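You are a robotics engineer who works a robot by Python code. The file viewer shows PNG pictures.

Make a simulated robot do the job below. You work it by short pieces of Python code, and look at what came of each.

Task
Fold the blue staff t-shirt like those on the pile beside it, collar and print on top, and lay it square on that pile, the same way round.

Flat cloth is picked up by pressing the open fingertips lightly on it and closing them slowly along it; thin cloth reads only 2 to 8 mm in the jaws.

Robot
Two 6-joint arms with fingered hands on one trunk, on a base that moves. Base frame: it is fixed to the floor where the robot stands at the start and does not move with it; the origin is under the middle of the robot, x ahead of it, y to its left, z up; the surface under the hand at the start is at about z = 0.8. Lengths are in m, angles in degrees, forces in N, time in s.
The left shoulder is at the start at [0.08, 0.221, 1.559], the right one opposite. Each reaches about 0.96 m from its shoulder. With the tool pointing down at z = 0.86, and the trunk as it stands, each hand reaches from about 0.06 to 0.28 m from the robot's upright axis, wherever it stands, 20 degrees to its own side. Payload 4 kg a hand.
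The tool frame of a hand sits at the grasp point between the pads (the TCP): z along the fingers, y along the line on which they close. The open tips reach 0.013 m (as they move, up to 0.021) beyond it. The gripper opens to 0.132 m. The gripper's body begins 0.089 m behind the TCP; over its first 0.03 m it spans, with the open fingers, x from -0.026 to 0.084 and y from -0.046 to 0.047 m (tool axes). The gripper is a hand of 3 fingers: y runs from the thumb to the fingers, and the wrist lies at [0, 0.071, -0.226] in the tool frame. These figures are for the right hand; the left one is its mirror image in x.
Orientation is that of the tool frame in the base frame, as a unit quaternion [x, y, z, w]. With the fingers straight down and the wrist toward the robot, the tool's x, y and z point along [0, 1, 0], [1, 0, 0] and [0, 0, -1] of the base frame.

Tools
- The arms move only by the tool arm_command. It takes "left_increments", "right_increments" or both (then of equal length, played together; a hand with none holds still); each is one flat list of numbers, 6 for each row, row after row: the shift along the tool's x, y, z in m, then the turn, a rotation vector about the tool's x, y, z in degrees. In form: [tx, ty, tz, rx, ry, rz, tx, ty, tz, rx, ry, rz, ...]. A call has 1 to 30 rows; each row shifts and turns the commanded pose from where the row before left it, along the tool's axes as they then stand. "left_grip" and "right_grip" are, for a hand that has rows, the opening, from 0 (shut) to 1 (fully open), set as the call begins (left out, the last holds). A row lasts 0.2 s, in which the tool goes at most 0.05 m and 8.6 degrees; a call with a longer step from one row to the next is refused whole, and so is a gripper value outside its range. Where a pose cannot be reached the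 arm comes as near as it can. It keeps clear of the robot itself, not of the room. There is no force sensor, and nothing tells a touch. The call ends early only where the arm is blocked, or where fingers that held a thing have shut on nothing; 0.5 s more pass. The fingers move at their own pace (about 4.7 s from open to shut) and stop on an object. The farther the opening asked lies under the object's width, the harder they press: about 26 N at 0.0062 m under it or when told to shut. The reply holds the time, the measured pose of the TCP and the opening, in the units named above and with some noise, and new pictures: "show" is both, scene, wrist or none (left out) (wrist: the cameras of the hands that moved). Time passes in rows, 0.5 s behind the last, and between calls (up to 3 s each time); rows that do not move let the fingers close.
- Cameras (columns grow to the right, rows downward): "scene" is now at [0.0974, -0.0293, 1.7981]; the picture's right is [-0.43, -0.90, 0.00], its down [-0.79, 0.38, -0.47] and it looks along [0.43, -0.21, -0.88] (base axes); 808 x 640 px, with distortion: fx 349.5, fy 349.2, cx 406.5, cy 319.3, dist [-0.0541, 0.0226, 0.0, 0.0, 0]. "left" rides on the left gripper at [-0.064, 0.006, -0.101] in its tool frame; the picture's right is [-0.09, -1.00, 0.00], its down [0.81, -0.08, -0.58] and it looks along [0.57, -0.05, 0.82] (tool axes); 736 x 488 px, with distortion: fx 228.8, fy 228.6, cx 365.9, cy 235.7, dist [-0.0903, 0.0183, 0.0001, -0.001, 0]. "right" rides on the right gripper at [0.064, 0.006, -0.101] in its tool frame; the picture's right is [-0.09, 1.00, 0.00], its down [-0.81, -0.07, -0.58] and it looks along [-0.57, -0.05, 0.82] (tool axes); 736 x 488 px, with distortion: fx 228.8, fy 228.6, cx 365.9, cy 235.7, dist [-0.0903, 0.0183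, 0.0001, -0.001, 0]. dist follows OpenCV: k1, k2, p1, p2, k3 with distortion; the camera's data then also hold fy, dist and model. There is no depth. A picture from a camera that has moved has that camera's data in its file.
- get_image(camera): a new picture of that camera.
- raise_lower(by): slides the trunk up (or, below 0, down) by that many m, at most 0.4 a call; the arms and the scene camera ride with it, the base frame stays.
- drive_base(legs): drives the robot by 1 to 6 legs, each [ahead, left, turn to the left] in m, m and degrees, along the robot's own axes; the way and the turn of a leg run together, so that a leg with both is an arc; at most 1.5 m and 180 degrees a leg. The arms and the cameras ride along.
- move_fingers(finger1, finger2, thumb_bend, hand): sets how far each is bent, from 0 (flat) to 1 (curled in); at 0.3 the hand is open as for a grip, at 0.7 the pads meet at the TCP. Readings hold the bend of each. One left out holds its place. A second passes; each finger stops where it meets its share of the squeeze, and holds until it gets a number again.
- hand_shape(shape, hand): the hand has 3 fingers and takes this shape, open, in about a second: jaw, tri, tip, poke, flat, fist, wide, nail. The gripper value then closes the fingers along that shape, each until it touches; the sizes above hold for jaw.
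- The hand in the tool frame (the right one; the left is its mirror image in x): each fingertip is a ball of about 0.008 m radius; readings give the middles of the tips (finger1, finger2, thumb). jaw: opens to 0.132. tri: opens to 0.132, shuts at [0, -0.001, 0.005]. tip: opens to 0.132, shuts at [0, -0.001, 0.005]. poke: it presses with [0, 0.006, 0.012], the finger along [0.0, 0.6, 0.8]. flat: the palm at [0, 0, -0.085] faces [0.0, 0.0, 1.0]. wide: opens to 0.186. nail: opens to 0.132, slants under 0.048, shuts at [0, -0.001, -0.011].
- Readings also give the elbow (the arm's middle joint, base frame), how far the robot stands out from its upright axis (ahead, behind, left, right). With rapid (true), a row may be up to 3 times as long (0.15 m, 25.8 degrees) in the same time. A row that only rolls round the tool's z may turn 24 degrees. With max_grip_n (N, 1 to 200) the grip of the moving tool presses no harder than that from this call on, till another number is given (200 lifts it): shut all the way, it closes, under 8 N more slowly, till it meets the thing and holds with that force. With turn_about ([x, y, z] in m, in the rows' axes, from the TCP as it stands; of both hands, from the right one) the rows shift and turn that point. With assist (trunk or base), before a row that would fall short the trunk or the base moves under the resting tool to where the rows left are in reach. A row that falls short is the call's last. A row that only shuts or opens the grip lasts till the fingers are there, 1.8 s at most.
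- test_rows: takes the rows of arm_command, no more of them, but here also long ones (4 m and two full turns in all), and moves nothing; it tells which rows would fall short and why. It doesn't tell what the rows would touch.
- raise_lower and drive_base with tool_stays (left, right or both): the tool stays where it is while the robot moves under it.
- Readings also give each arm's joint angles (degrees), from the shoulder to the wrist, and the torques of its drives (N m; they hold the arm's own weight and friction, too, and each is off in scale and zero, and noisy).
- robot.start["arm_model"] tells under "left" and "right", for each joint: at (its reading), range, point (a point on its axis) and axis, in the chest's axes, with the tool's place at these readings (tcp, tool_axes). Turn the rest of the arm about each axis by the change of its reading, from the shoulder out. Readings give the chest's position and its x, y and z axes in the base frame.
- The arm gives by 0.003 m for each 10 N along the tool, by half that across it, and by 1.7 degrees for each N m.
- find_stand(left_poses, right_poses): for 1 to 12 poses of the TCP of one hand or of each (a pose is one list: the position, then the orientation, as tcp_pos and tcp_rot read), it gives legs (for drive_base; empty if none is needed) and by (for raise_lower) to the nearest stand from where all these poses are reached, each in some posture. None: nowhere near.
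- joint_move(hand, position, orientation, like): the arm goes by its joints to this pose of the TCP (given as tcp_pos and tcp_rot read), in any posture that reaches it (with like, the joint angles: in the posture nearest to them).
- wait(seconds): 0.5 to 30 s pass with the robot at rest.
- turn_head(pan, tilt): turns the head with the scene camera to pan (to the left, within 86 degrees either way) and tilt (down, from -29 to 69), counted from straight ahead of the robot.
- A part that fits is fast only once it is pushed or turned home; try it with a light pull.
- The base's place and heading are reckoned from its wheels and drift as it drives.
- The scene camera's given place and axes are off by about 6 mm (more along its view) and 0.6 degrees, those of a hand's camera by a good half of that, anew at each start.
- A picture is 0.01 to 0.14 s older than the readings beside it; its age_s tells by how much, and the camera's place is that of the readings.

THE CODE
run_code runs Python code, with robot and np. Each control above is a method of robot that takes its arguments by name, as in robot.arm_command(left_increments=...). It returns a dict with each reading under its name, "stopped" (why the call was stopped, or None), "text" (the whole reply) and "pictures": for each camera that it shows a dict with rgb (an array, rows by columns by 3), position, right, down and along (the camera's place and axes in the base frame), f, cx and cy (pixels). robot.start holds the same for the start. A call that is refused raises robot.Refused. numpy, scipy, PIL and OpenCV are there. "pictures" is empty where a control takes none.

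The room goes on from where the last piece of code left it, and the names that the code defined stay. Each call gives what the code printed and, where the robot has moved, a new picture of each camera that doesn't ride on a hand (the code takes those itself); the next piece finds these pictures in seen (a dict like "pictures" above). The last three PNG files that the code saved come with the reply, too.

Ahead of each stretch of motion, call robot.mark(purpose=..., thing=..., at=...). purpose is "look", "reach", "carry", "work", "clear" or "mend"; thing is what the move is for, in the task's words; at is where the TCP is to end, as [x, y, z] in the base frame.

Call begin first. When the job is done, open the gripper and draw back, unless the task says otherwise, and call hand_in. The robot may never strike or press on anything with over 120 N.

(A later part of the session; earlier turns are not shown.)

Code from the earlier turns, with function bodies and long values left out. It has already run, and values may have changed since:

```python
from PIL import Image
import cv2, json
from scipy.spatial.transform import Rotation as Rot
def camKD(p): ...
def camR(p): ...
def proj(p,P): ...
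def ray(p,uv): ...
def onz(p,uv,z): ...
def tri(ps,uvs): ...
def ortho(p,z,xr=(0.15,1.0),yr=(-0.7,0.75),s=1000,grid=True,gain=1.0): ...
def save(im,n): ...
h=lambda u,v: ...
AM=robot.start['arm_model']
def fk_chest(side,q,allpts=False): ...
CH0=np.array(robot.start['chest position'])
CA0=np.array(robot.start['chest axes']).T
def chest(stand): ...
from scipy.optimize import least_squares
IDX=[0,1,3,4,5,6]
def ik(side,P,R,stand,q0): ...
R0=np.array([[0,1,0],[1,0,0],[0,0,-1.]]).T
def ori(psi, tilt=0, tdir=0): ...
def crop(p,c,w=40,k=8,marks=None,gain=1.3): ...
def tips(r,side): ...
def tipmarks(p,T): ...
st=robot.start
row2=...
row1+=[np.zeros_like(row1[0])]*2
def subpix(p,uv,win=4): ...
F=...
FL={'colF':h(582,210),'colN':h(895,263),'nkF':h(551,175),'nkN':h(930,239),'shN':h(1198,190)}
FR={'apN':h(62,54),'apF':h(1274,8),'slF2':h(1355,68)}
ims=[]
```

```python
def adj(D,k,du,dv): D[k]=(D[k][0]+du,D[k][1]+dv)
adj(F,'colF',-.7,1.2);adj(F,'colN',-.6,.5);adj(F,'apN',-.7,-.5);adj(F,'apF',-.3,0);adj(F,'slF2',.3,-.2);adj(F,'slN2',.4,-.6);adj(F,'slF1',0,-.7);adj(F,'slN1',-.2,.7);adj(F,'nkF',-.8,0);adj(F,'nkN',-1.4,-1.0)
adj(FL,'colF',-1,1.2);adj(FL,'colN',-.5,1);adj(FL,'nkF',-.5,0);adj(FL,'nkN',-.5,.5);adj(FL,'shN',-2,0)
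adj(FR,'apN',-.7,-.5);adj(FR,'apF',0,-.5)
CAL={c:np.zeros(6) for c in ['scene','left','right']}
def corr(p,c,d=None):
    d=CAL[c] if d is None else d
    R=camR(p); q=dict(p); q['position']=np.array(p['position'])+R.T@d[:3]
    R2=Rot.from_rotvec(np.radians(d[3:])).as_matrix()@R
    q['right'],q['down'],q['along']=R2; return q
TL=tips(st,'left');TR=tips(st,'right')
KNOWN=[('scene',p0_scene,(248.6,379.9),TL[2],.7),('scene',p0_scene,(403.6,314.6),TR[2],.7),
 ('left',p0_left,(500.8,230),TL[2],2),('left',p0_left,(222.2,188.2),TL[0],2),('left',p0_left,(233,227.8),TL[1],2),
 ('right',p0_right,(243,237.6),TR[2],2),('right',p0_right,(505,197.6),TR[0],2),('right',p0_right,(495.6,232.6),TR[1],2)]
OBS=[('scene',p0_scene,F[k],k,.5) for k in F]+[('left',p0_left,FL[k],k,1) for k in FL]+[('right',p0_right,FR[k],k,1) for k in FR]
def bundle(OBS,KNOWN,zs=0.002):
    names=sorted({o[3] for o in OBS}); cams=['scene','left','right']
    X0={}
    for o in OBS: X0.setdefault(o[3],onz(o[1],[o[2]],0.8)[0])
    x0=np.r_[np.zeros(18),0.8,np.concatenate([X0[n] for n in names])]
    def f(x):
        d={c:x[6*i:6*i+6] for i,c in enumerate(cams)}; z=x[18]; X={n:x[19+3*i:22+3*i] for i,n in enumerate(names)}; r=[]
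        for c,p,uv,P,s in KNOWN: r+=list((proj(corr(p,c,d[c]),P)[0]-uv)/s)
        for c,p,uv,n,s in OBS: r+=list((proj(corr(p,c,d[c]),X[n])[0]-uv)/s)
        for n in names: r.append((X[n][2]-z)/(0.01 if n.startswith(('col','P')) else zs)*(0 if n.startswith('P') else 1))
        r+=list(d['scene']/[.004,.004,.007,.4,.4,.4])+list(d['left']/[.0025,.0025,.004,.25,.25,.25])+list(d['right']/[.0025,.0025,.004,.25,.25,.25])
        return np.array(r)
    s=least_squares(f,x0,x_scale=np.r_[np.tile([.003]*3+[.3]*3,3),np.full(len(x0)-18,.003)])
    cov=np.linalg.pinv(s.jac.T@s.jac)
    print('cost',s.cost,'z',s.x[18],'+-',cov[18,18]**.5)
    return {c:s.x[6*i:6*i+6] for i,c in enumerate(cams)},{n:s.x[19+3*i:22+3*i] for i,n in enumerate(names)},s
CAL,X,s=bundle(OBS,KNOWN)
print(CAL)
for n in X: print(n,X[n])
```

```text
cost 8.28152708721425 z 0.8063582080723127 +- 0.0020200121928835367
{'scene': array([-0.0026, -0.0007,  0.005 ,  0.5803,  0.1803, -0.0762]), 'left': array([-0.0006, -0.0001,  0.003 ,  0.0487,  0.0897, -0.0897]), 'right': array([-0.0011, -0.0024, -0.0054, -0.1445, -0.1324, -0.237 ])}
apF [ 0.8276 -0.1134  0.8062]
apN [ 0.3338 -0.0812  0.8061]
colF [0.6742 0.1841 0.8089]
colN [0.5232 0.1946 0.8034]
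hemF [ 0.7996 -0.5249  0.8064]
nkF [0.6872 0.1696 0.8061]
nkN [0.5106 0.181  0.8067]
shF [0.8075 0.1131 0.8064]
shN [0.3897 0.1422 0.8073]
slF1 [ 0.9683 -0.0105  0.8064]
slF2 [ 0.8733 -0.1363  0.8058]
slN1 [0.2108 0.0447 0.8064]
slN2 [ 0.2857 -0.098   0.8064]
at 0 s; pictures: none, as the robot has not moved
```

```python
O=(X['apF'][:2]+X['apN'][:2])/2; YAW=-3.73
ev=np.array([np.cos(np.radians(YAW)),np.sin(np.radians(YAW))]); eu=np.array([-ev[1],ev[0]])
def W(v,u,z): return np.r_[O+v*ev+u*eu,z]
def VU(P): P=np.atleast_2d(P); return np.c_[(P[:,:2]-O)@ev,(P[:,:2]-O)@eu]
for n in X: print(n,VU(X[n]))
# analytic IK (spherical wrist), clean symmetric model
def _mk(side):
    m=AM[side]; return m
L=AM['left']; S_=np.array(L['point'][1]);E_=np.array(L['point'][3]);W_=np.array(L['point'][5])
l1=np.linalg.norm(E_-S_); l2=np.linalg.norm(W_-E_)
a1=np.degrees(np.arctan2((E_-S_)[2],(E_-S_)[0])); a2=np.degrees(np.arctan2((W_-E_)[2],(W_-E_)[0])); a5=np.degrees(np.arctan2(-.2392,.971))
Rt0=np.array(L['tool_axes']).T; WT=Rt0.T@(W_-np.array(L['tcp'])); A7=Rt0.T@(-np.array(L['axis'][6]))
def aik(side,P,R,stand):
    c,A=chest(stand); Pl=A.T@(np.array(P)-c); Rl=A.T@R; sg=1 if side=='left' else -1
    S=S_*[1,sg,1]; w=Pl+Rl@WT; d=w-S; D=np.linalg.norm(d); az=np.arctan2(d[1],d[0]); rh=np.hypot(d[0],d[1])
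    if D>l1+l2-1e-4: return None
    el=np.degrees(np.arctan2(d[2],rh)); al=np.degrees(np.arccos((l1*l1+D*D-l2*l2)/(2*l1*D))); be=np.degrees(np.arccos((l2*l2+D*D-l1*l1)/(2*l2*D)))
    p1=el-al;p2=el+be; q2=38.8+p1-a1; q4=37.16+(p2-p1)-(a2-a1); pf=p2+a5-a2
    Rz=Rot.from_euler('z',az).as_matrix(); Rf=Rz@Rot.from_euler('y',-pf,degrees=True).as_matrix()
    a=Rf.T@Rl@A7; q6=-np.degrees(np.arccos(np.clip(a[0],-1,1))); roll=np.degrees(np.arctan2(a[1],-a[2]))
    Rw=Rf@Rot.from_euler('x',roll,degrees=True).as_matrix()@Rot.from_euler('y',-q6,degrees=True).as_matrix()
    yv=Rw.T@Rl[:,0]; r7=np.degrees(np.arctan2(yv[2],yv[1]))
    q=np.array([sg*np.degrees(az),q2,0,q4,-sg*roll,q6,-sg*r7])
    Eb=S+Rz@np.array([l1*np.cos(np.radians(p1)),0,l1*np.sin(np.radians(p1))])
    return q,A@S+c,A@Eb+c,A@w+c
RG=np.array(L['range'])
def margin(q): return np.minimum(q-RG[:,0],RG[:,1]-q)[IDX].min()
for sd in ['left','right']:
    P=np.array([.5,.1 if sd=='left' else -.3,.85]);R=ori(70,10,30); r=aik(sd,P,R,(0,0,0,-.2)); print(r[0], ik(sd,P,R,(0,0,0,-.2),r[0])[:2])
def arc(v0,vf,u,z0=.81,k=.85,n=9):
    d=v0-vf; return [W(vf+d*np.cos(t),u,z0+k*abs(d)*np.sin(t)) for t in np.linspace(0,np.pi,n)]
def scan(side,pts,stand,tilt=0,tdir=0):
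    out=[]
    for psi in range(-180,180,15):
        rs=[aik(side,p,ori(psi+YAW,tilt,tdir),stand) for p in pts]
        if any(r is None for r in rs): continue
        Q=np.array([r[0] for r in rs]); m=min(margin(q) for q in Q); j=np.abs(np.diff(Q,axis=0)).max()
        if m>0 and j<90: out.append(f'{psi}({m:.0f})')
    return ' '.join(out)
for dz in [0,-.1,-.2,-.3,-.4]:
    stand=(0.02,-0.26,YAW,dz); print('dz',dz)
    print(' near L',scan('left',arc(-.315,-.14,.06),stand)); print(' near R',scan('right',arc(-.21,-.14,-.385),stand))
    print(' far L',scan('left',arc(.30,.14,.05),stand,15,0)); print(' far R',scan('right',arc(.21,.14,-.385),stand))
```

```text
apF [[0.2474 0.    ]]
apN [[-0.2474 -0.    ]]
colF [[0.075  0.2868]]
colN [[-0.0763  0.2875]]
hemF [[ 0.2463 -0.4125]]
nkF [[0.089  0.2733]]
nkN [[-0.088   0.2731]]
shF [[0.2127 0.2247]]
shN [[-0.2062  0.2266]]
slF1 [[0.3811 0.1118]]
slF2 [[ 0.2945 -0.0199]]
slN1 [[-0.3783  0.1176]]
slN2 [[-0.2943 -0.02  ]]
[ -10.2764    7.1215    0.      104.4122   34.7616 -108.043    90.0892] (array([ -10.3061,    7.1285,    0.    ,  104.417 ,   34.7996, -108.0301,   90.1288]), np.float64(2.524951514489801e-13))
[   4.5448    6.3297    0.      105.4019  -35.3793 -111.2635  -85.5868] (array([   4.5751,    6.3358,    0.    ,  105.406 ,  -35.4038, -111.2579,  -85.6257]), np.float64(2.263204469328276e-13))
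dz 0
 near L -150(26) -135(29) -120(31) -105(26) 120(27) 135(32) 150(30) 165(21)
 near R -180(2) -165(9) -150(34) -135(45) -120(47) -105(37) -90(27) -75(19) -60(11) -45(5) 45(0) 60(6) 75(12) 90(20) 105(29) 120(39) 135(47) 150(45) 165(28)
 far L 
 far R 
dz -0.1
 near L -150(13) -135(13) -120(15) -105(13) -90(4) 105(4) 120(14) 135(15) 150(14) 165(13)
 near R -165(5) -150(26) -135(31) -120(33) -105(24) -90(15) -75(5) 90(7) 105(16) 120(26) 135(33) 150(31) 165(21)
 far L 
 far R 
dz -0.2
 near L 135(1)
 near R -165(3) -150(14) -135(15) -120(17) -105(11) -90(2) 105(3) 120(13) 135(17) 150(15) 165(14)
 far L 
 far R -165(6) -150(22) -135(33) -120(14) 135(28) 150(30) 165(13)
dz -0.3
 near L 
 near R -165(0) -150(1) -135(3) -120(5) 135(5) 150(2) 165(1)
 far L -165(4) -150(18) -135(23) -120(18) 135(22) 150(22) 165(10)
 far R -165(3) -150(17) -135(24) -120(18) -105(11) -90(3) 105(8) 120(15) 135(22) 150(24) 165(10)
dz -0.4
 near L 
 near R 
 far L -165(1) -150(13) -135(11) -120(6) 120(3) 135(9) 150(14) 165(6)
 far R -165(1) -150(13) -135(12) -120(7) -105(1) 120(5) 135(10) 150(15) 165(7)
at 0 s; pictures: none, as the robot has not moved
```

```python
def report(side,poses,stand):
    rs=[aik(side,p,R,stand) for p,R in poses]
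    if any(r is None for r in rs): return 'unreach'
    Q=np.array([r[0] for r in rs]); D=max(np.linalg.norm(r[3]-r[1]) for r in rs)
    mm=np.minimum(Q-RG[:,0],RG[:,1]-Q); mm[:,2]=999
    return f'marg {mm.min():.0f}(j{mm.min(0).argmin()}) jump {np.abs(np.diff(Q,axis=0)).max():.0f} D {D:.3f} elbz {min(r[2][2] for r in rs):.2f} min|q6| {np.abs(Q[:,5]).min():.0f}'
for bx,by,hd in [(0.02,-0.33,-15),(0.02,-0.28,-15),(0.03,-0.28,-12),(0.02,-0.25,-20),(0.0,-0.28,-20),(0.04,-.3,-15)]:
    print(bx,by,hd)
    st_=(bx,by,hd,0)
    print('  nearL',report('left',[(p,ori(165+YAW)) for p in arc(-.30,-.14,.11,.82)],st_)); print('  nearR',report('right',[(p,ori(165+YAW)) for p in arc(-.19,-.14,-.385,.82)],st_))
    for dz in [-.27,-.32]:
        st_=(bx,by,hd,dz)
        print('  farL',dz,report('left',[(p,ori(160+YAW)) for p in arc(.305,.14,.10,.82)],st_)); print('  farR',dz,report('right',[(p,ori(160+YAW)) for p in arc(.21,.14,-.385,.82)],st_))
```

```text
0.02 -0.33 -15
  nearL marg 22(j0) jump 16 D 0.665 elbz 1.18 min|q6| 45
  nearR marg 43(j6) jump 5 D 0.636 elbz 1.18 min|q6| 43
  farL -0.27 unreach
  farR -0.27 marg 24(j6) jump 11 D 0.710 elbz 0.97 min|q6| 54
  farL -0.32 marg 7(j5) jump 19 D 0.715 elbz 0.87 min|q6| 57
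  farR -0.32 marg 21(j6) jump 9 D 0.695 elbz 0.93 min|q6| 63
0.02 -0.28 -15
  nearL marg 28(j0) jump 16 D 0.654 elbz 1.18 min|q6| 42
  nearR marg 34(j6) jump 5 D 0.629 elbz 1.18 min|q6| 40
  farL -0.27 unreach
  farR -0.27 marg 19(j6) jump 10 D 0.705 elbz 0.96 min|q6| 54
  farL -0.32 marg 8(j5) jump 17 D 0.706 elbz 0.87 min|q6| 59
  farR -0.32 marg 17(j6) jump 9 D 0.690 elbz 0.92 min|q6| 63
0.03 -0.28 -12
  nearL marg 30(j3) jump 16 D 0.653 elbz 1.18 min|q6| 42
  nearR marg 34(j6) jump 5 D 0.617 elbz 1.18 min|q6| 40
  farL -0.27 unreach
  farR -0.27 marg 18(j6) jump 9 D 0.684 elbz 0.95 min|q6| 60
  farL -0.32 marg 8(j5) jump 17 D 0.706 elbz 0.87 min|q6| 59
  farR -0.32 marg 16(j6) jump 8 D 0.668 elbz 0.91 min|q6| 67
0.02 -0.25 -20
  nearL marg 20(j0) jump 15 D 0.641 elbz 1.18 min|q6| 42
  nearR marg 27(j6) jump 5 D 0.639 elbz 1.18 min|q6| 37
  farL -0.27 marg 14(j5) jump 17 D 0.704 elbz 0.91 min|q6| 56
  farR -0.27 unreach
  farL -0.32 marg 7(j5) jump 16 D 0.689 elbz 0.87 min|q6| 64
  farR -0.32 marg 15(j6) jump 10 D 0.708 elbz 0.93 min|q6| 56
0.0 -0.28 -20
  nearL marg 22(j0) jump 16 D 0.658 elbz 1.18 min|q6| 42
  nearR marg 33(j6) jump 6 D 0.653 elbz 1.18 min|q6| 38
  farL -0.27 unreach
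  farR -0.27 unreach
  farL -0.32 marg 8(j5) jump 18 D 0.712 elbz 0.87 min|q6| 58
  farR -0.32 unreach
0.04 -0.3 -15
  nearL marg 19(j0) jump 15 D 0.646 elbz 1.18 min|q6| 45
  nearR marg 39(j6) jump 5 D 0.620 elbz 1.18 min|q6| 42
  farL -0.27 marg 13(j5) jump 17 D 0.706 elbz 0.91 min|q6| 56
  farR -0.27 marg 20(j6) jump 9 D 0.688 elbz 0.95 min|q6| 60
  farL -0.32 marg 6(j5) jump 16 D 0.691 elbz 0.87 min|q6| 65
  farR -0.32 marg 18(j6) jump 8 D 0.672 elbz 0.91 min|q6| 67
at 0 s; pictures: none, as the robot has not moved
```

```python
def leg_to(cur,tgt):
    x,y,hd=cur; th=np.radians(tgt[2]-hd); d=Rot.from_euler('z',-hd,degrees=True).as_matrix()[:2,:2]@(np.array(tgt[:2])-[x,y])
    V=np.eye(2) if abs(th)<1e-6 else np.array([[np.sin(th),-(1-np.cos(th))],[1-np.cos(th),np.sin(th)]])/th
    a=np.linalg.solve(V,d); return [float(a[0]),float(a[1]),float(np.degrees(th))]
lg=leg_to(st['robot x, y, heading'],(0.03,-0.30,-15)); print(lg)
robot.mark(purpose='reach',thing='near sleeve and hem corner of the blue t-shirt',at=[0.28,0.035,0.82])
r=robot.drive_base(legs=[lg]); print(r['text'])
r=robot.turn_head(pan=35,tilt=58); last=r
p1=corr(r['pictures']['scene'],'scene'); p1_raw=r['pictures']['scene']
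print(r['head pan, tilt'])
im=Image.fromarray(p1['rgb']); im.resize((im.width*2,im.height*2),Image.LANCZOS).save('s.png')
save(ortho(p1,0.806,gain=1.2),'o_s.png')
```

```text
[0.06816173437419523, -0.29569470359990024, -14.999999999999998]
time_s: 2.3
left_tcp_pos: [0.6673, -0.2482, 0.9419]
left_tcp_rot: [0.793, 0.609, -0.001, 0.0]
left_width: 0.132
left_shape: jaw
left_bend: [0.3, 0.3, 0.3]
left_fingertips: [[-0.0114, 0.0744, 0.0048], [0.0116, 0.0743, 0.0057], [0.0002, -0.0751, 0.0037]]
left_joint angles: [0.0, 38.8, 0.0, 37.1, 0.0, -115.8, 0.0]
left_joint torques: [-0.84, 17.66, -0.12, 6.5, 0.03, -0.56, -0.09]
left_elbow: [0.42, -0.185, 1.29]
right_tcp_pos: [0.5527, -0.6746, 0.9436]
right_tcp_rot: [0.794, 0.608, -0.001, -0.001]
right_width: 0.132
right_shape: jaw
right_bend: [0.3, 0.3, 0.3]
right_fingertips: [[0.012, 0.0741, 0.0052], [-0.0124, 0.0737, 0.005], [0.0008, -0.0751, 0.0042]]
right_joint angles: [0.1, 38.9, 0.0, 37.1, 0.2, -115.9, -0.1]
right_joint torques: [-1.13, 19.1, 0.47, 6.05, 0.06, -0.37, -0.25]
right_elbow: [0.306, -0.612, 1.291]
trunk travel left (down, up): [-0.811, 0.029]
robot x, y, heading: [0.029, -0.3047, -14.9]
stands out: [0.73, 0.29, 0.3, 0.29]
chest position: [0.0361, -0.3057, 1.5586]
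chest axes: [[0.9658, -0.2593, -0.0032], [0.2593, 0.9658, -0.0031], [0.0039, 0.0021, 1.0]]
head pan, tilt: [-25.6, 61.6]
[34.9, 57.9]
at 4 s; pictures: scene, s.png, o_s.png
```

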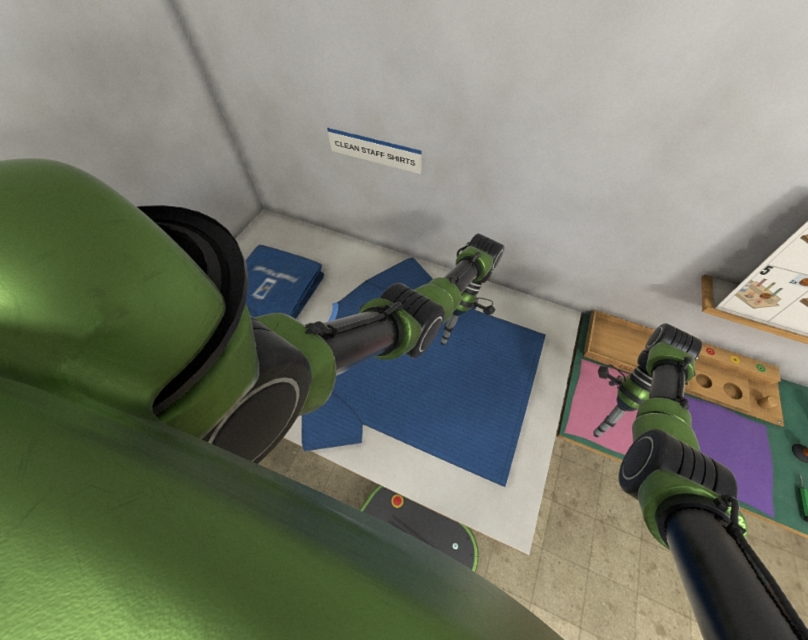

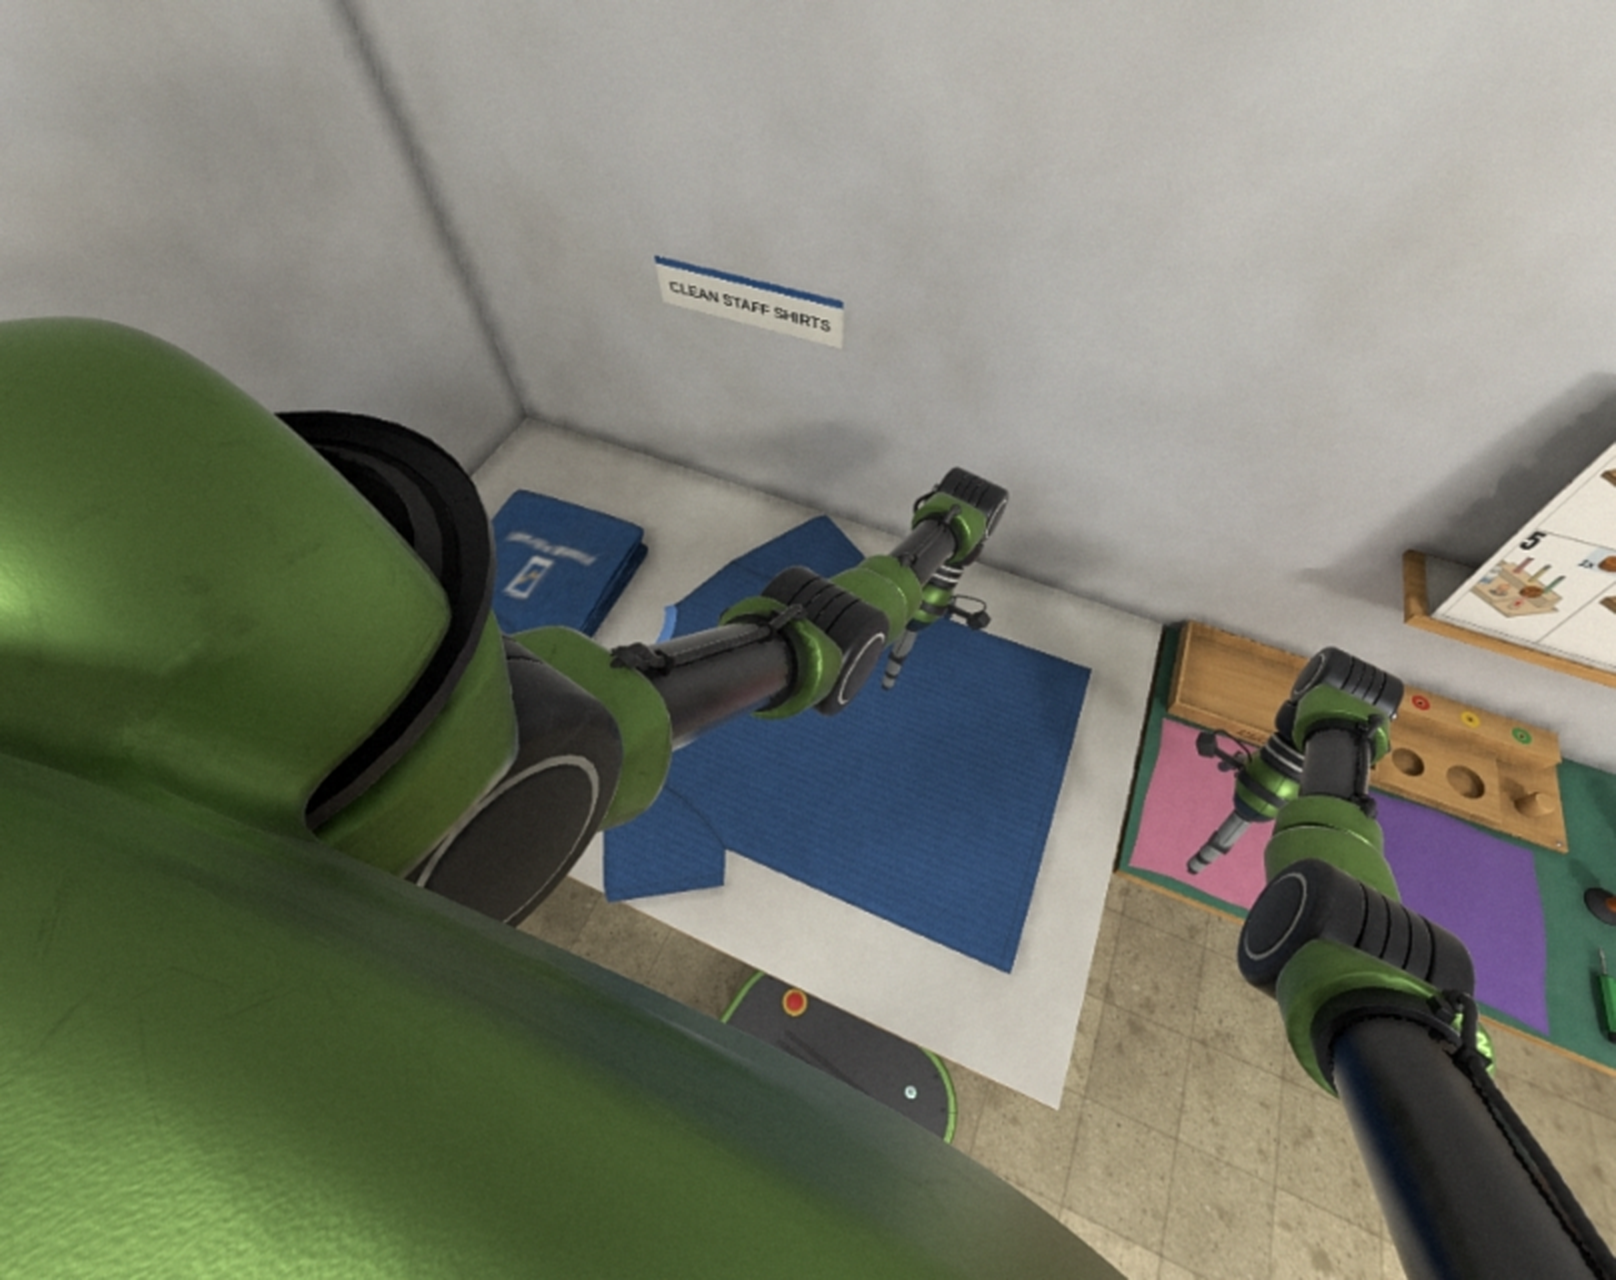

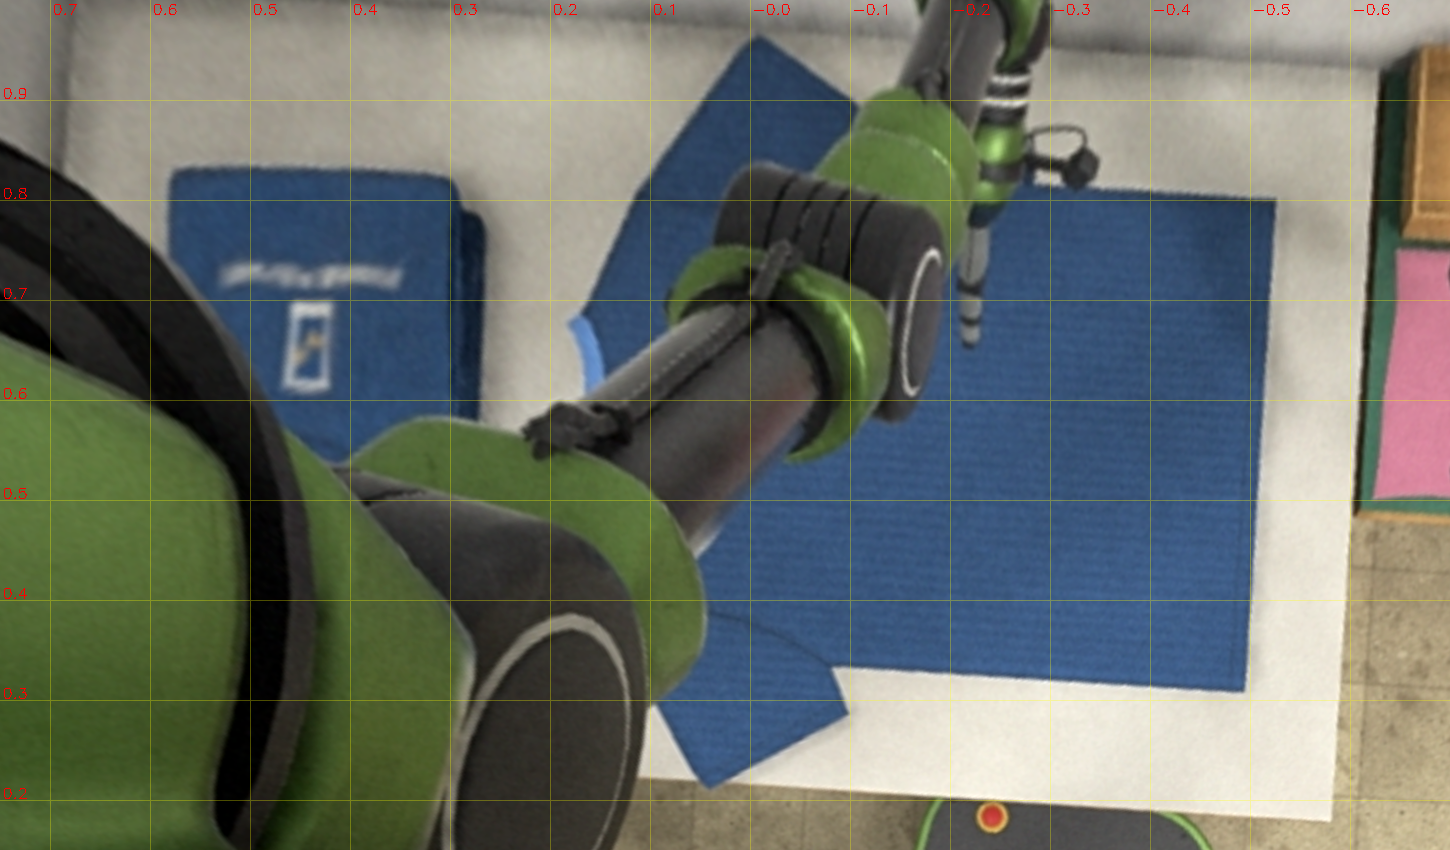

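```python
pL0=corr(p0_left,'left'); pS0=corr(p0_scene,'scene')
# find pile top height by correlating the print between left0 and p1
best=[]
for z in np.arange(0.83,0.87,0.002):
    a=ortho(pL0,z,(0.56,0.74),(0.31,0.53),500,False)[...,0].astype(float); b=ortho(p1,z,(0.56,0.74),(0.31,0.53),500,False)[...,0].astype(float)
    best.append((np.corrcoef(a.ravel(),b.ravel())[0,1],z))
print(sorted(best)[-4:]); ZP=sorted(best)[-1][1]
ims=[ortho(p,ZP,(0.40,0.86),(0.22,0.62),1300,True,1.5) for p in (pL0,p1,pS0)]
save(np.hstack(ims),'c.png')
```

```text
[(np.float64(0.8251120066862481), np.float64(0.848)), (np.float64(0.83729275677236), np.float64(0.854)), (np.float64(0.8398884606053372), np.float64(0.85)), (np.float64(0.8436516748388242), np.float64(0.852))]
at 4 s; pictures: c.png
```

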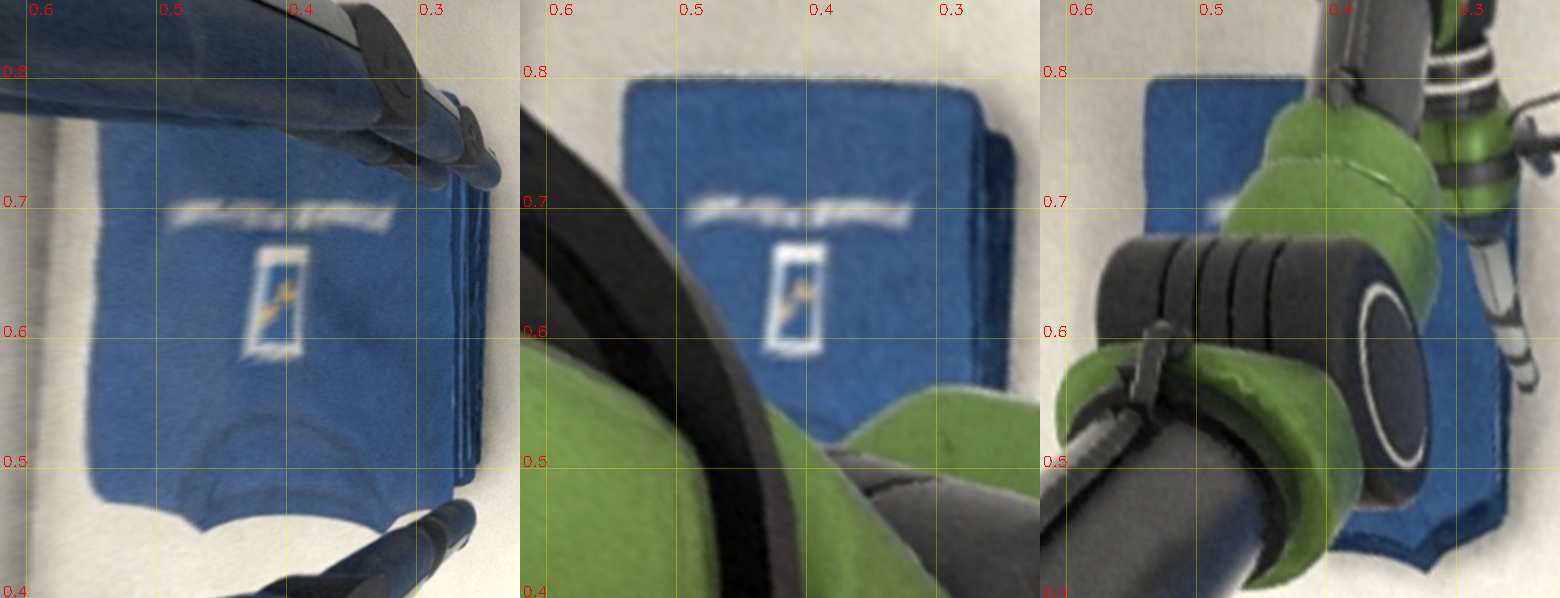

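```python
from scipy.spatial.transform import Slerp
def pose(r,s): return np.array(r[s+'_tcp_pos']),Rot.from_quat(r[s+'_tcp_rot']).as_matrix()
def stand_of(r):
    x,y,hd=r['robot x, y, heading']; return (x,y,hd,r['chest position'][2]-CH0[2])
CMD={s:pose(last,s) for s in ['left','right']}
def rebase(r):
    for s in CMD: CMD[s]=pose(r,s)
def incs(p0,poses):
    out=[];P,R=p0
    for P2,R2 in poses:
        out.append(np.r_[R.T@(P2-P),np.degrees(Rot.from_matrix(R.T@R2).as_rotvec())]);P,R=P2,R2
    return np.array(out)
def segdist(a,b,c,d):
    t=np.linspace(0,1,12)[:,None]; A=a+(b-a)*t;B=c+(d-c)*t
    return np.linalg.norm(A[:,None]-B[None],axis=2).min()
def caps(side,P,R,stand):
    r=aik(side,P,R,stand)
    if r is None: return None
    q,S,E,Wr=r; sg=-1 if side=='left' else 1
    hb=P+R@[0,0,-.11]; cam=P+R@[sg*.064,.006,-.101]
    return [(S,E,.065),(E,Wr,.055),(Wr,hb,.05),(hb,P+R@[0,0,-.03],.045),(cam,cam,.025)]
def armgap(pl,pr,stand):
    a=caps('left',*pl,stand);b=caps('right',*pr,stand)
    if a is None or b is None: return -1
    return min(segdist(x[0],x[1],y[0],y[1])-x[2]-y[2] for x in a for y in b)
def check(Lp=None,Rp=None,stand=None,test=True):
    stand=stand or stand_of(last); kw={}
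    for s,ps in (('left',Lp),('right',Rp)):
        if ps is None: continue
        I=incs(CMD[s],ps); kw[s+'_increments']=[round(float(v),6) for v in I.ravel()]
        print(s,len(ps),'rows; max step %.3f m %.1f deg;'%(np.linalg.norm(I[:,:3],axis=1).max(),np.linalg.norm(I[:,3:],axis=1).max()),report(s,[CMD[s]]+ps,stand))
    n=len(Lp or Rp); print('arm gap %.3f'%min(armgap(Lp[i] if Lp else CMD['left'],Rp[i] if Rp else CMD['right'],stand) for i in range(n)))
    if test: print(robot.test_rows(**kw)['text'])
    return kw
def brief(r):
    print('t',r['time_s'],'stopped',r['stopped'],'chest z',r['chest position'][2])
    for s in ['left','right']:
        P,R=pose(r,s); print(s,'P',P,'vu',VU(P)[0],'err',(P-CMD[s][0])*1000,'ang %.1f'%np.degrees(Rot.from_matrix(R@CMD[s][1].T).magnitude()),'w',r[s+'_width'],'bend',r[s+'_bend'])
        print('   tips',np.array(r[s+'_fingertips']).tolist(),'tipz',tips(r,s)[:,2],'\n   q',r[s+'_joint angles'],'tq',r[s+'_joint torques'])
LOG=[]
def go(Lp=None,Rp=None,lg=None,rg=None,**extra):
    global last
    kw={}
    for s,ps,g in (('left',Lp,lg),('right',Rp,rg)):
        if ps is None: continue
        kw[s+'_increments']=[round(float(v),6) for v in incs(CMD[s],ps).ravel()]
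        if g is not None: kw[s+'_grip']=float(g)
    r=robot.arm_command(**kw,**extra); last=r; LOG.append(r)
    for s,ps in (('left',Lp),('right',Rp)):
        if ps is not None: CMD[s]=ps[-1]
    brief(r)
    if r['stopped']: print(r['text'])
    return r
def pics(*cams):
    return [corr(robot.get_image(camera=c)['pictures'][c],c) for c in cams]
def ss(t): t=np.clip(t,0,1); return t*t*(3-2*t)
def trap(t,a=0.12):
    t=np.clip(t,0,1); v=1/(1-a)
    return np.where(t<a,v*t*t/(2*a),np.where(t>1-a,1-v*(1-t)**2/(2*a),v*(t-a/2)))
def yaw_of(R): return np.degrees(np.arctan2(R[1,1],R[0,1]))
def path(side,P1,psi0,psi1,n,t0=0.0,t1=1.0,hop=0.0,z0=None):
    P0,Ra=CMD[side]; out=[]; dR=Rot.from_matrix(Ra@ori(psi0).T).as_rotvec()
    for i in range(1,n+1):
        t=i/n; a=float(ss((t-t0)/(t1-t0))); P=P0+(P1-P0)*a; P[2]+=hop*np.sin(np.pi*a)
        if z0 is not None: P[2]=P0[2]+(P1[2]-P0[2])*float(ss((t-z0)/(1-z0)))+hop*np.sin(np.pi*a)
        out.append((P,Rot.from_rotvec(dR*(1-t)).as_matrix()@ori(psi0+(psi1-psi0)*float(trap(t)))))
    return out
OPEN=0.048
dL=np.array([0.974,-0.227]); cL=np.array([-0.378,0.1176])+dL*(0.026+OPEN/2+0.008)
cR=np.array([-0.2475+0.005+OPEN/2+0.008,-0.4125+0.032])
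psL=167+YAW; psR=178+YAW
Lp=path('left',W(*cL,0.865),-15,psL,26,0.15,1,z0=0.3); Rp=path('right',W(*cR,0.865),-15,psR,26,0.15,1,z0=0.3)
kw=check(Lp,Rp)
for i in range(0,26,3): print(aik('left',*Lp[i],stand_of(last))[0].round(),aik('right',*Rp[i],stand_of(last))[0].round())
```

```text
left 26 rows; max step 0.034 m 7.8 deg; marg 1(j5) jump 8 D 0.710 elbz 1.18 min|q6| 81
right 26 rows; max step 0.021 m 8.3 deg; marg 1(j5) jump 8 D 0.710 elbz 1.18 min|q6| 45
arm gap 0.131
every row is in reach
left fingertips at the last pose, as now bent (base frame): [[0.198, 0.062, 0.86], [0.191, 0.039, 0.86], [0.337, 0.008, 0.862]]
right fingertips at the last pose, as now bent (base frame): [[0.269, -0.467, 0.861], [0.272, -0.443, 0.861], [0.419, -0.469, 0.862]]
[   0.   41.    0.   32.    1. -113.    1.] [  -0.   41.    0.   32.   -1. -114.   -1.]
[   2.   40.    0.   35.   12. -113.   18.] [  -2.   40.    0.   35.  -12. -113.  -19.]
[   6.   30.    0.   52.   25. -114.   40.] [  -6.   32.    0.   49.  -26. -112.  -42.]
[  11.   15.    0.   74.   34. -112.   61.] [ -11.   21.    0.   66.  -35. -107.  -64.]
[  20.   -1.    0.   92.   38. -104.   74.] [-17.   9.   0.  80. -39. -97. -80.]
[ 34. -15.   0. 102.  39. -96.  80.] [-23.  -1.   0.  89. -40. -85. -94.]
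[ 55. -25.   0. 106.  40. -90.  78.] [ -30.  -10.    0.   95.  -38.  -71. -106.]
[ 78. -29.   0. 106.  40. -86.  75.] [ -35.  -16.    0.   97.  -34.  -56. -122.]
[ 91. -30.   0. 105.  41. -82.  77.] [ -36.  -19.    0.   98.  -25.  -46. -140.]
at 4 s; pictures: scene
```

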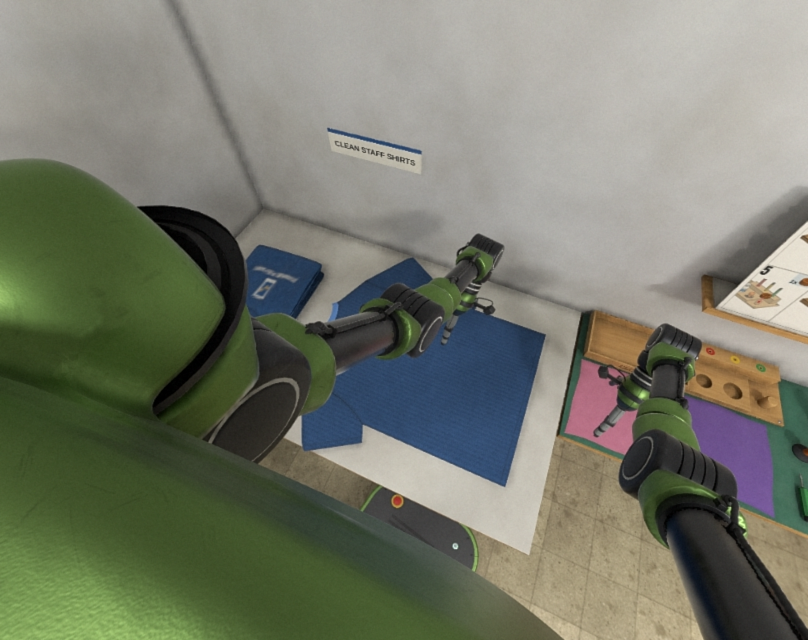

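```python
robot.mark(purpose='reach',thing='near sleeve and hem corner of the blue t-shirt',at=list(W(*cL,0.823)))
r=go(Lp,Rp,OPEN/0.132,OPEN/0.132)
pl,pr=pics('left','right'); pl2,pr2=pl,pr
def up(p,k=2,gain=1.4,marks=None):
    im=np.clip(cv2.resize(p['rgb'],None,fx=k,fy=k,interpolation=cv2.INTER_CUBIC)*gain,0,255).astype(np.uint8)
    if marks is not None:
        for m in proj(p,marks): cv2.circle(im,(int((m[0]+.5)*k),int((m[1]+.5)*k)),4,(255,0,0),-1)
    return im
def foot(r,s,z=0.806): T=tips(r,s); T[:,2]=z; return T
save(up(pl,marks=np.vstack([foot(r,'left'),X['slN1'],X['slN2'],X['apN']])),'l.png'); save(up(pr,marks=np.vstack([foot(r,'right'),W(-.2475,-.4125,.806)])),'r.png')
```

```text
t 10.4 stopped None chest z 1.5586
left P [0.2654 0.0291 0.8652] vu [-0.3228  0.1056] err [-1.2313  1.2527  0.2   ] ang 0.2 w 0.0488 bend [0.56, 0.56, 0.55]
   tips [[-0.0116, 0.032, 0.0046], [0.0123, 0.0317, 0.0053], [0.0002, -0.0327, 0.0038]] tipz [0.8606 0.8599 0.8614] 
   q [94.1, -29.4, 0.0, 104.9, 40.2, -82.8, 76.4] tq [-0.18, -1.41, 0.29, 7.12, 0.3, -0.1, -0.2]
right P [ 0.3442 -0.4622  0.8664] vu [-0.2122 -0.3795] err [-1.6568  1.081   1.4   ] ang 0.2 w 0.0484 bend [0.55, 0.55, 0.55]
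   tips [[0.0123, 0.0319, 0.0053], [-0.0122, 0.0315, 0.0056], [-0.0005, -0.0337, 0.0037]] tipz [0.861  0.8607 0.8628] 
   q [-36.7, -19.5, 0.0, 98.9, -24.6, -45.3, -140.7] tq [-1.64, 1.35, -0.47, 6.87, -0.18, 0.25, -0.2]
at 10 s; pictures: scene, l.png, r.png
```

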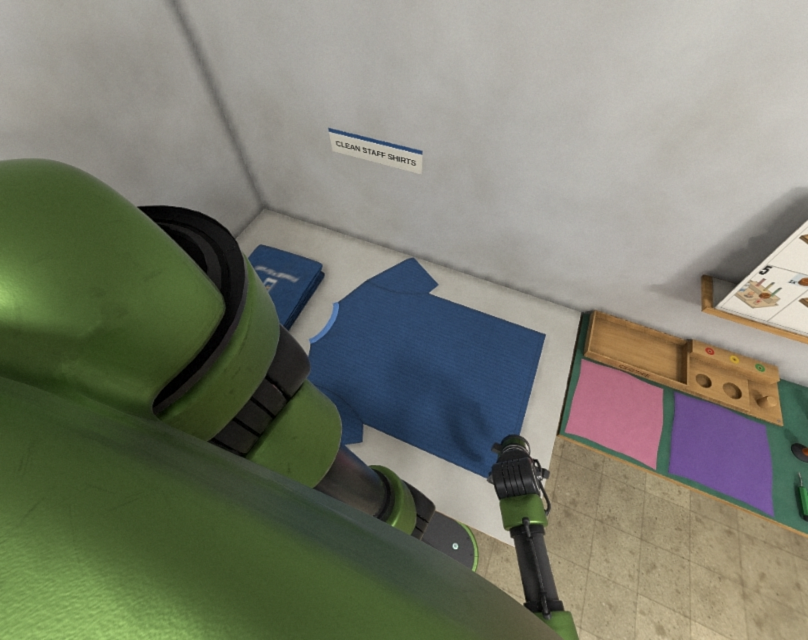

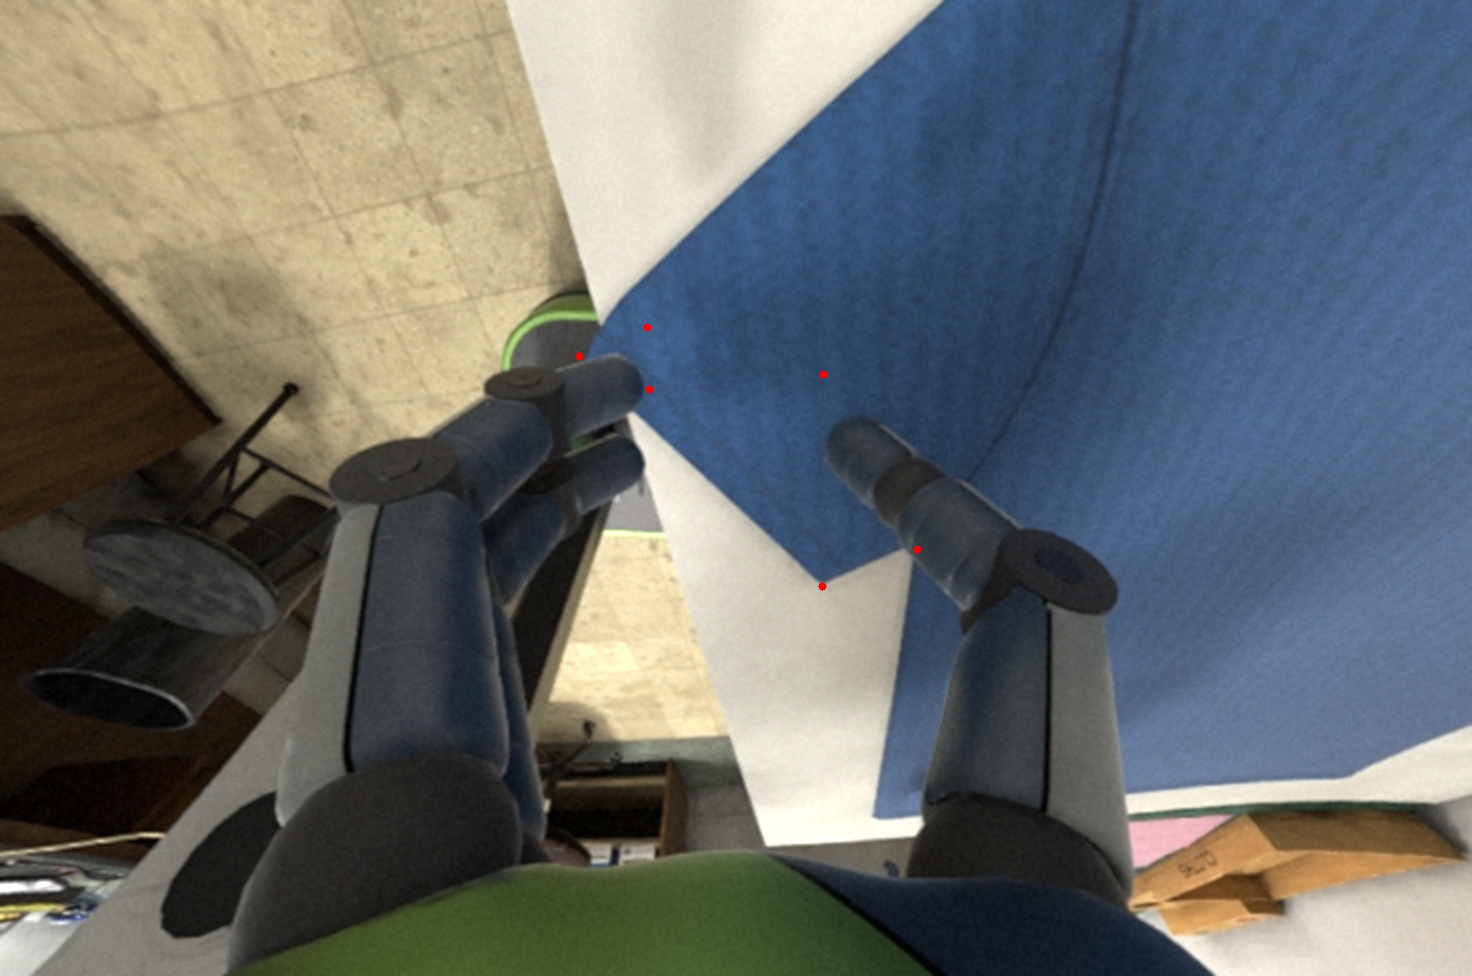

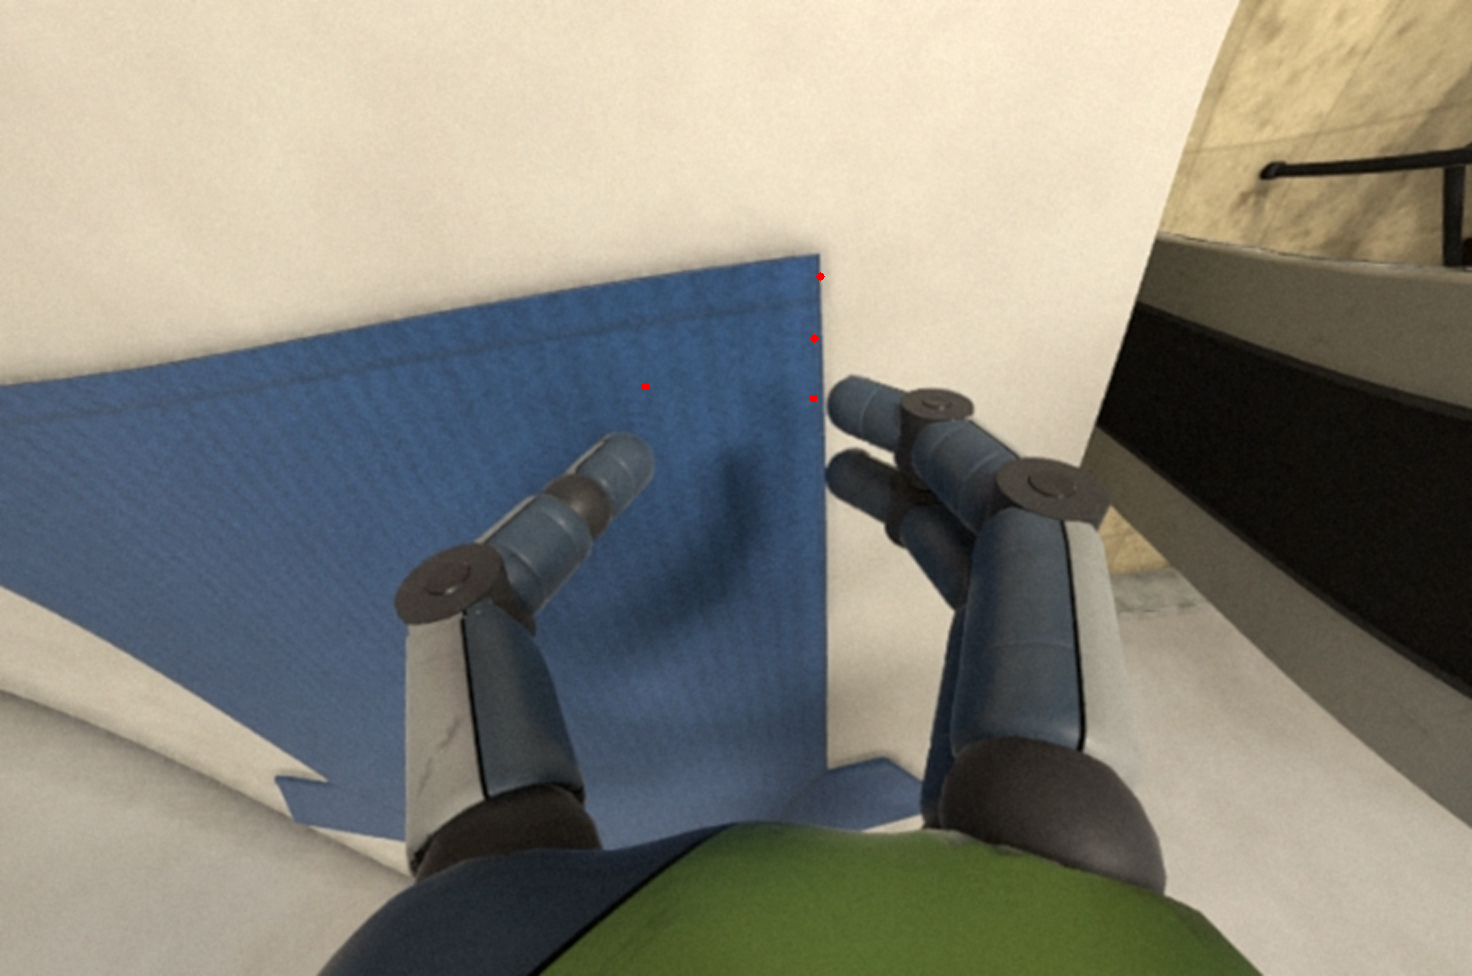

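```python
print('hemN',tri([p1,pr2],[h(1011,973),h(820,254)]), tri([p1,pr2,pl2],[h(1011,973),h(820,254),h(874,818)]))
print('slN2',tri([p1,pl2],[h(724,886),h(823,582)]), tri([pr2,pl2],[h(886,757),h(823,582)]))
print('tablecorner',tri([p1,pl2],[h(1059,1109),h(763,845)]))
for z in [0.795,0.80,0.805]:
    print(z,'edge v: scene',VU(onz(p1,[h(1059,1109),h(800,988),h(640,910)],z))[:,0],'left',VU(onz(pl2,[h(507,0),h(555,170),h(666,532),h(726,735)],z))[:,0],'right',VU(onz(pr2,[h(1237,2),h(1157,232),h(1098,422)],z))[:,0])
    print('   side v: scene',VU(onz(p1,[h(1011,973),h(725,848)],z))[:,0],'left',VU(onz(pl2,[h(910,560),h(874,818)],z))[:,0],'right',VU(onz(pr2,[h(820,254),h(826,560),h(827,768)],z)))
save(np.hstack([ortho(pl2,0.805,(0.15,0.5),(-0.15,0.2),2000),ortho(pr2,0.805,(0.15,0.5),(-0.6,-0.25),2000)]),'c.png')
```

```text
hemN (array([ 0.308 , -0.4977,  0.8035]), [np.float64(0.002698818845762784), np.float64(0.0026988188457627124)]) (array([ 0.3089, -0.4977,  0.8024]), [np.float64(0.002023210685603506), np.float64(0.0034744379607599403), np.float64(0.001690628533235305)])
slN2 (array([ 0.2862, -0.0993,  0.8027]), [np.float64(0.00025551642553483763), np.float64(0.0002555164255349285)]) (array([ 0.2836, -0.0986,  0.8038]), [np.float64(0.002881400244626346), np.float64(0.0028814002446262256)])
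tablecorner (array([ 0.1784, -0.5838,  0.7979]), [np.float64(0.0023723200550711207), np.float64(0.0023723200550710907)])
0.795 edge v: scene [-0.3672 -0.3687 -0.3684] left [-0.3709 -0.3712 -0.3698 -0.3729] right [-0.374  -0.3751 -0.3769]
   side v: scene [-0.2425 -0.2451] left [-0.2454 -0.2403] right [[-0.2494 -0.4176]
 [-0.2492 -0.2626]
 [-0.2502  0.0152]]
0.8 edge v: scene [-0.3676 -0.369  -0.3687] left [-0.3693 -0.3695 -0.3682 -0.3712] right [-0.3696 -0.3707 -0.3725]
   side v: scene [-0.2434 -0.2461] left [-0.2475 -0.2425] right [[-0.2486 -0.4185]
 [-0.2484 -0.2679]
 [-0.2494  0.002 ]]
0.805 edge v: scene [-0.3679 -0.3693 -0.369 ] left [-0.3676 -0.3678 -0.3665 -0.3695] right [-0.3653 -0.3663 -0.368 ]
   side v: scene [-0.2444 -0.247 ] left [-0.2495 -0.2447] right [[-0.2478 -0.4194]
 [-0.2476 -0.2732]
 [-0.2485 -0.0112]]
at 10 s; pictures: c.png
```

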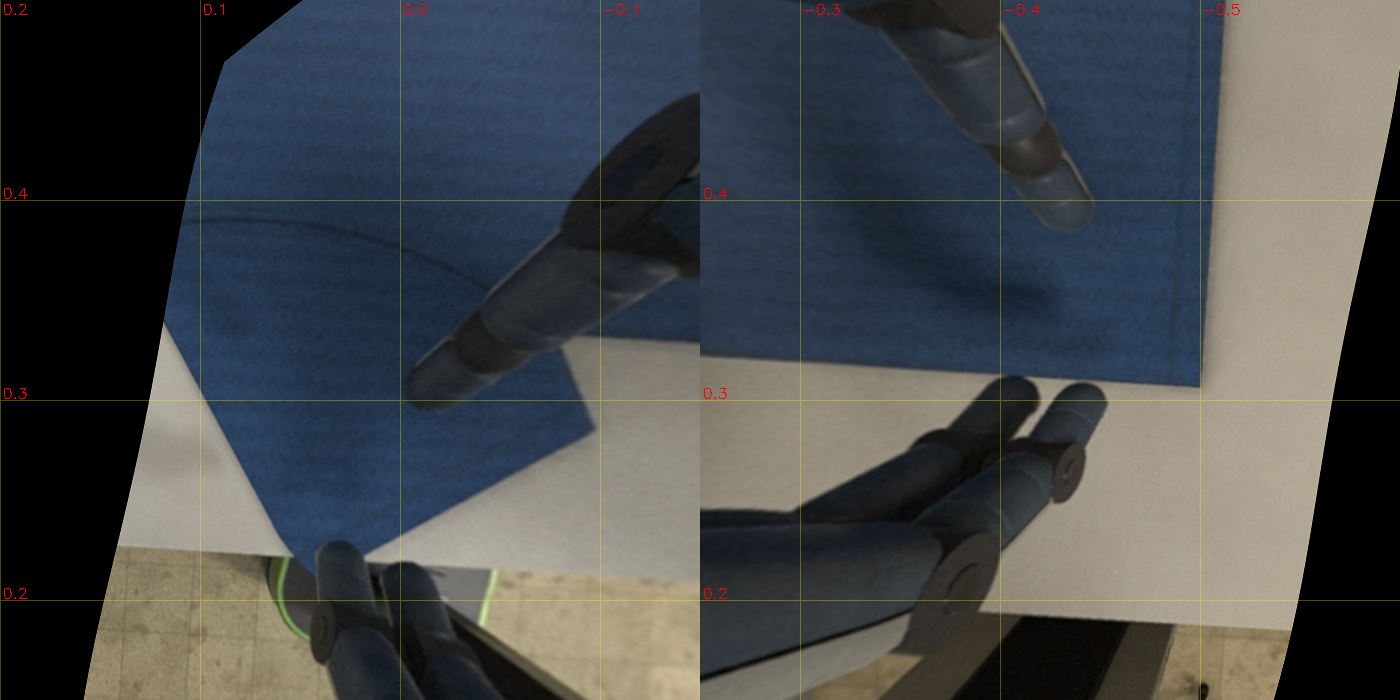

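```python
def line(side,P1,R1,n,ease=ss):
    P0,Ra=CMD[side]; sl=Slerp([0,1],Rot.from_matrix([Ra,R1]))
    return [(P0+(P1-P0)*float(ease(i/n)),sl(float(ease(i/n))).as_matrix()) for i in range(1,n+1)]
LEV=Rot.from_euler('x',-1.3,degrees=True).as_matrix()
eo=lambda t:1-(1-t)**2
Lp=line('left',W(*(cL+[0.003,0]),0.8145),ori(psL)@LEV,6,eo); Rp=line('right',W(*(cR+[0.003,-0.004]),0.8135),ori(psR)@LEV,6,eo)
r=go(Lp,Rp)
pl,pr=pics('left','right')
def duo(pl,pr,n='c.png',gain=1.5): save(np.vstack([up(p,3,gain)[250:1000,400:1800] for p in (pl,pr)]),n)
duo(pl,pr)
```

```text
t 11.9 stopped None chest z 1.5587
left P [0.2683 0.0296 0.8159] vu [-0.32    0.1063] err [-1.3249  1.9478  1.4   ] ang 0.3 w 0.0486 bend [0.56, 0.56, 0.55]
   tips [[-0.0116, 0.032, 0.0046], [0.0123, 0.0317, 0.0053], [0.0002, -0.0327, 0.0038]] tipz [0.8119 0.8112 0.8115] 
   q [91.7, -26.4, 0.0, 94.4, 40.6, -75.2, 73.1] tq [0.26, -0.52, 0.33, 5.43, 0.26, 0.09, -0.22]
right P [ 0.3469 -0.4662  0.8154] vu [-0.2093 -0.3833] err [-1.6903  1.2677  1.9   ] ang 0.5 w 0.0484 bend [0.55, 0.55, 0.55]
   tips [[0.0123, 0.0319, 0.0053], [-0.0122, 0.0315, 0.0056], [-0.0005, -0.0337, 0.0037]] tipz [0.8106 0.8103 0.8112] 
   q [-35.2, -16.1, 0.0, 87.3, -26.5, -38.1, -138.1] tq [-1.8, 2.41, 0.15, 6.06, -0.19, 0.4, -0.29]
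at 12 s; pictures: scene, c.png
```

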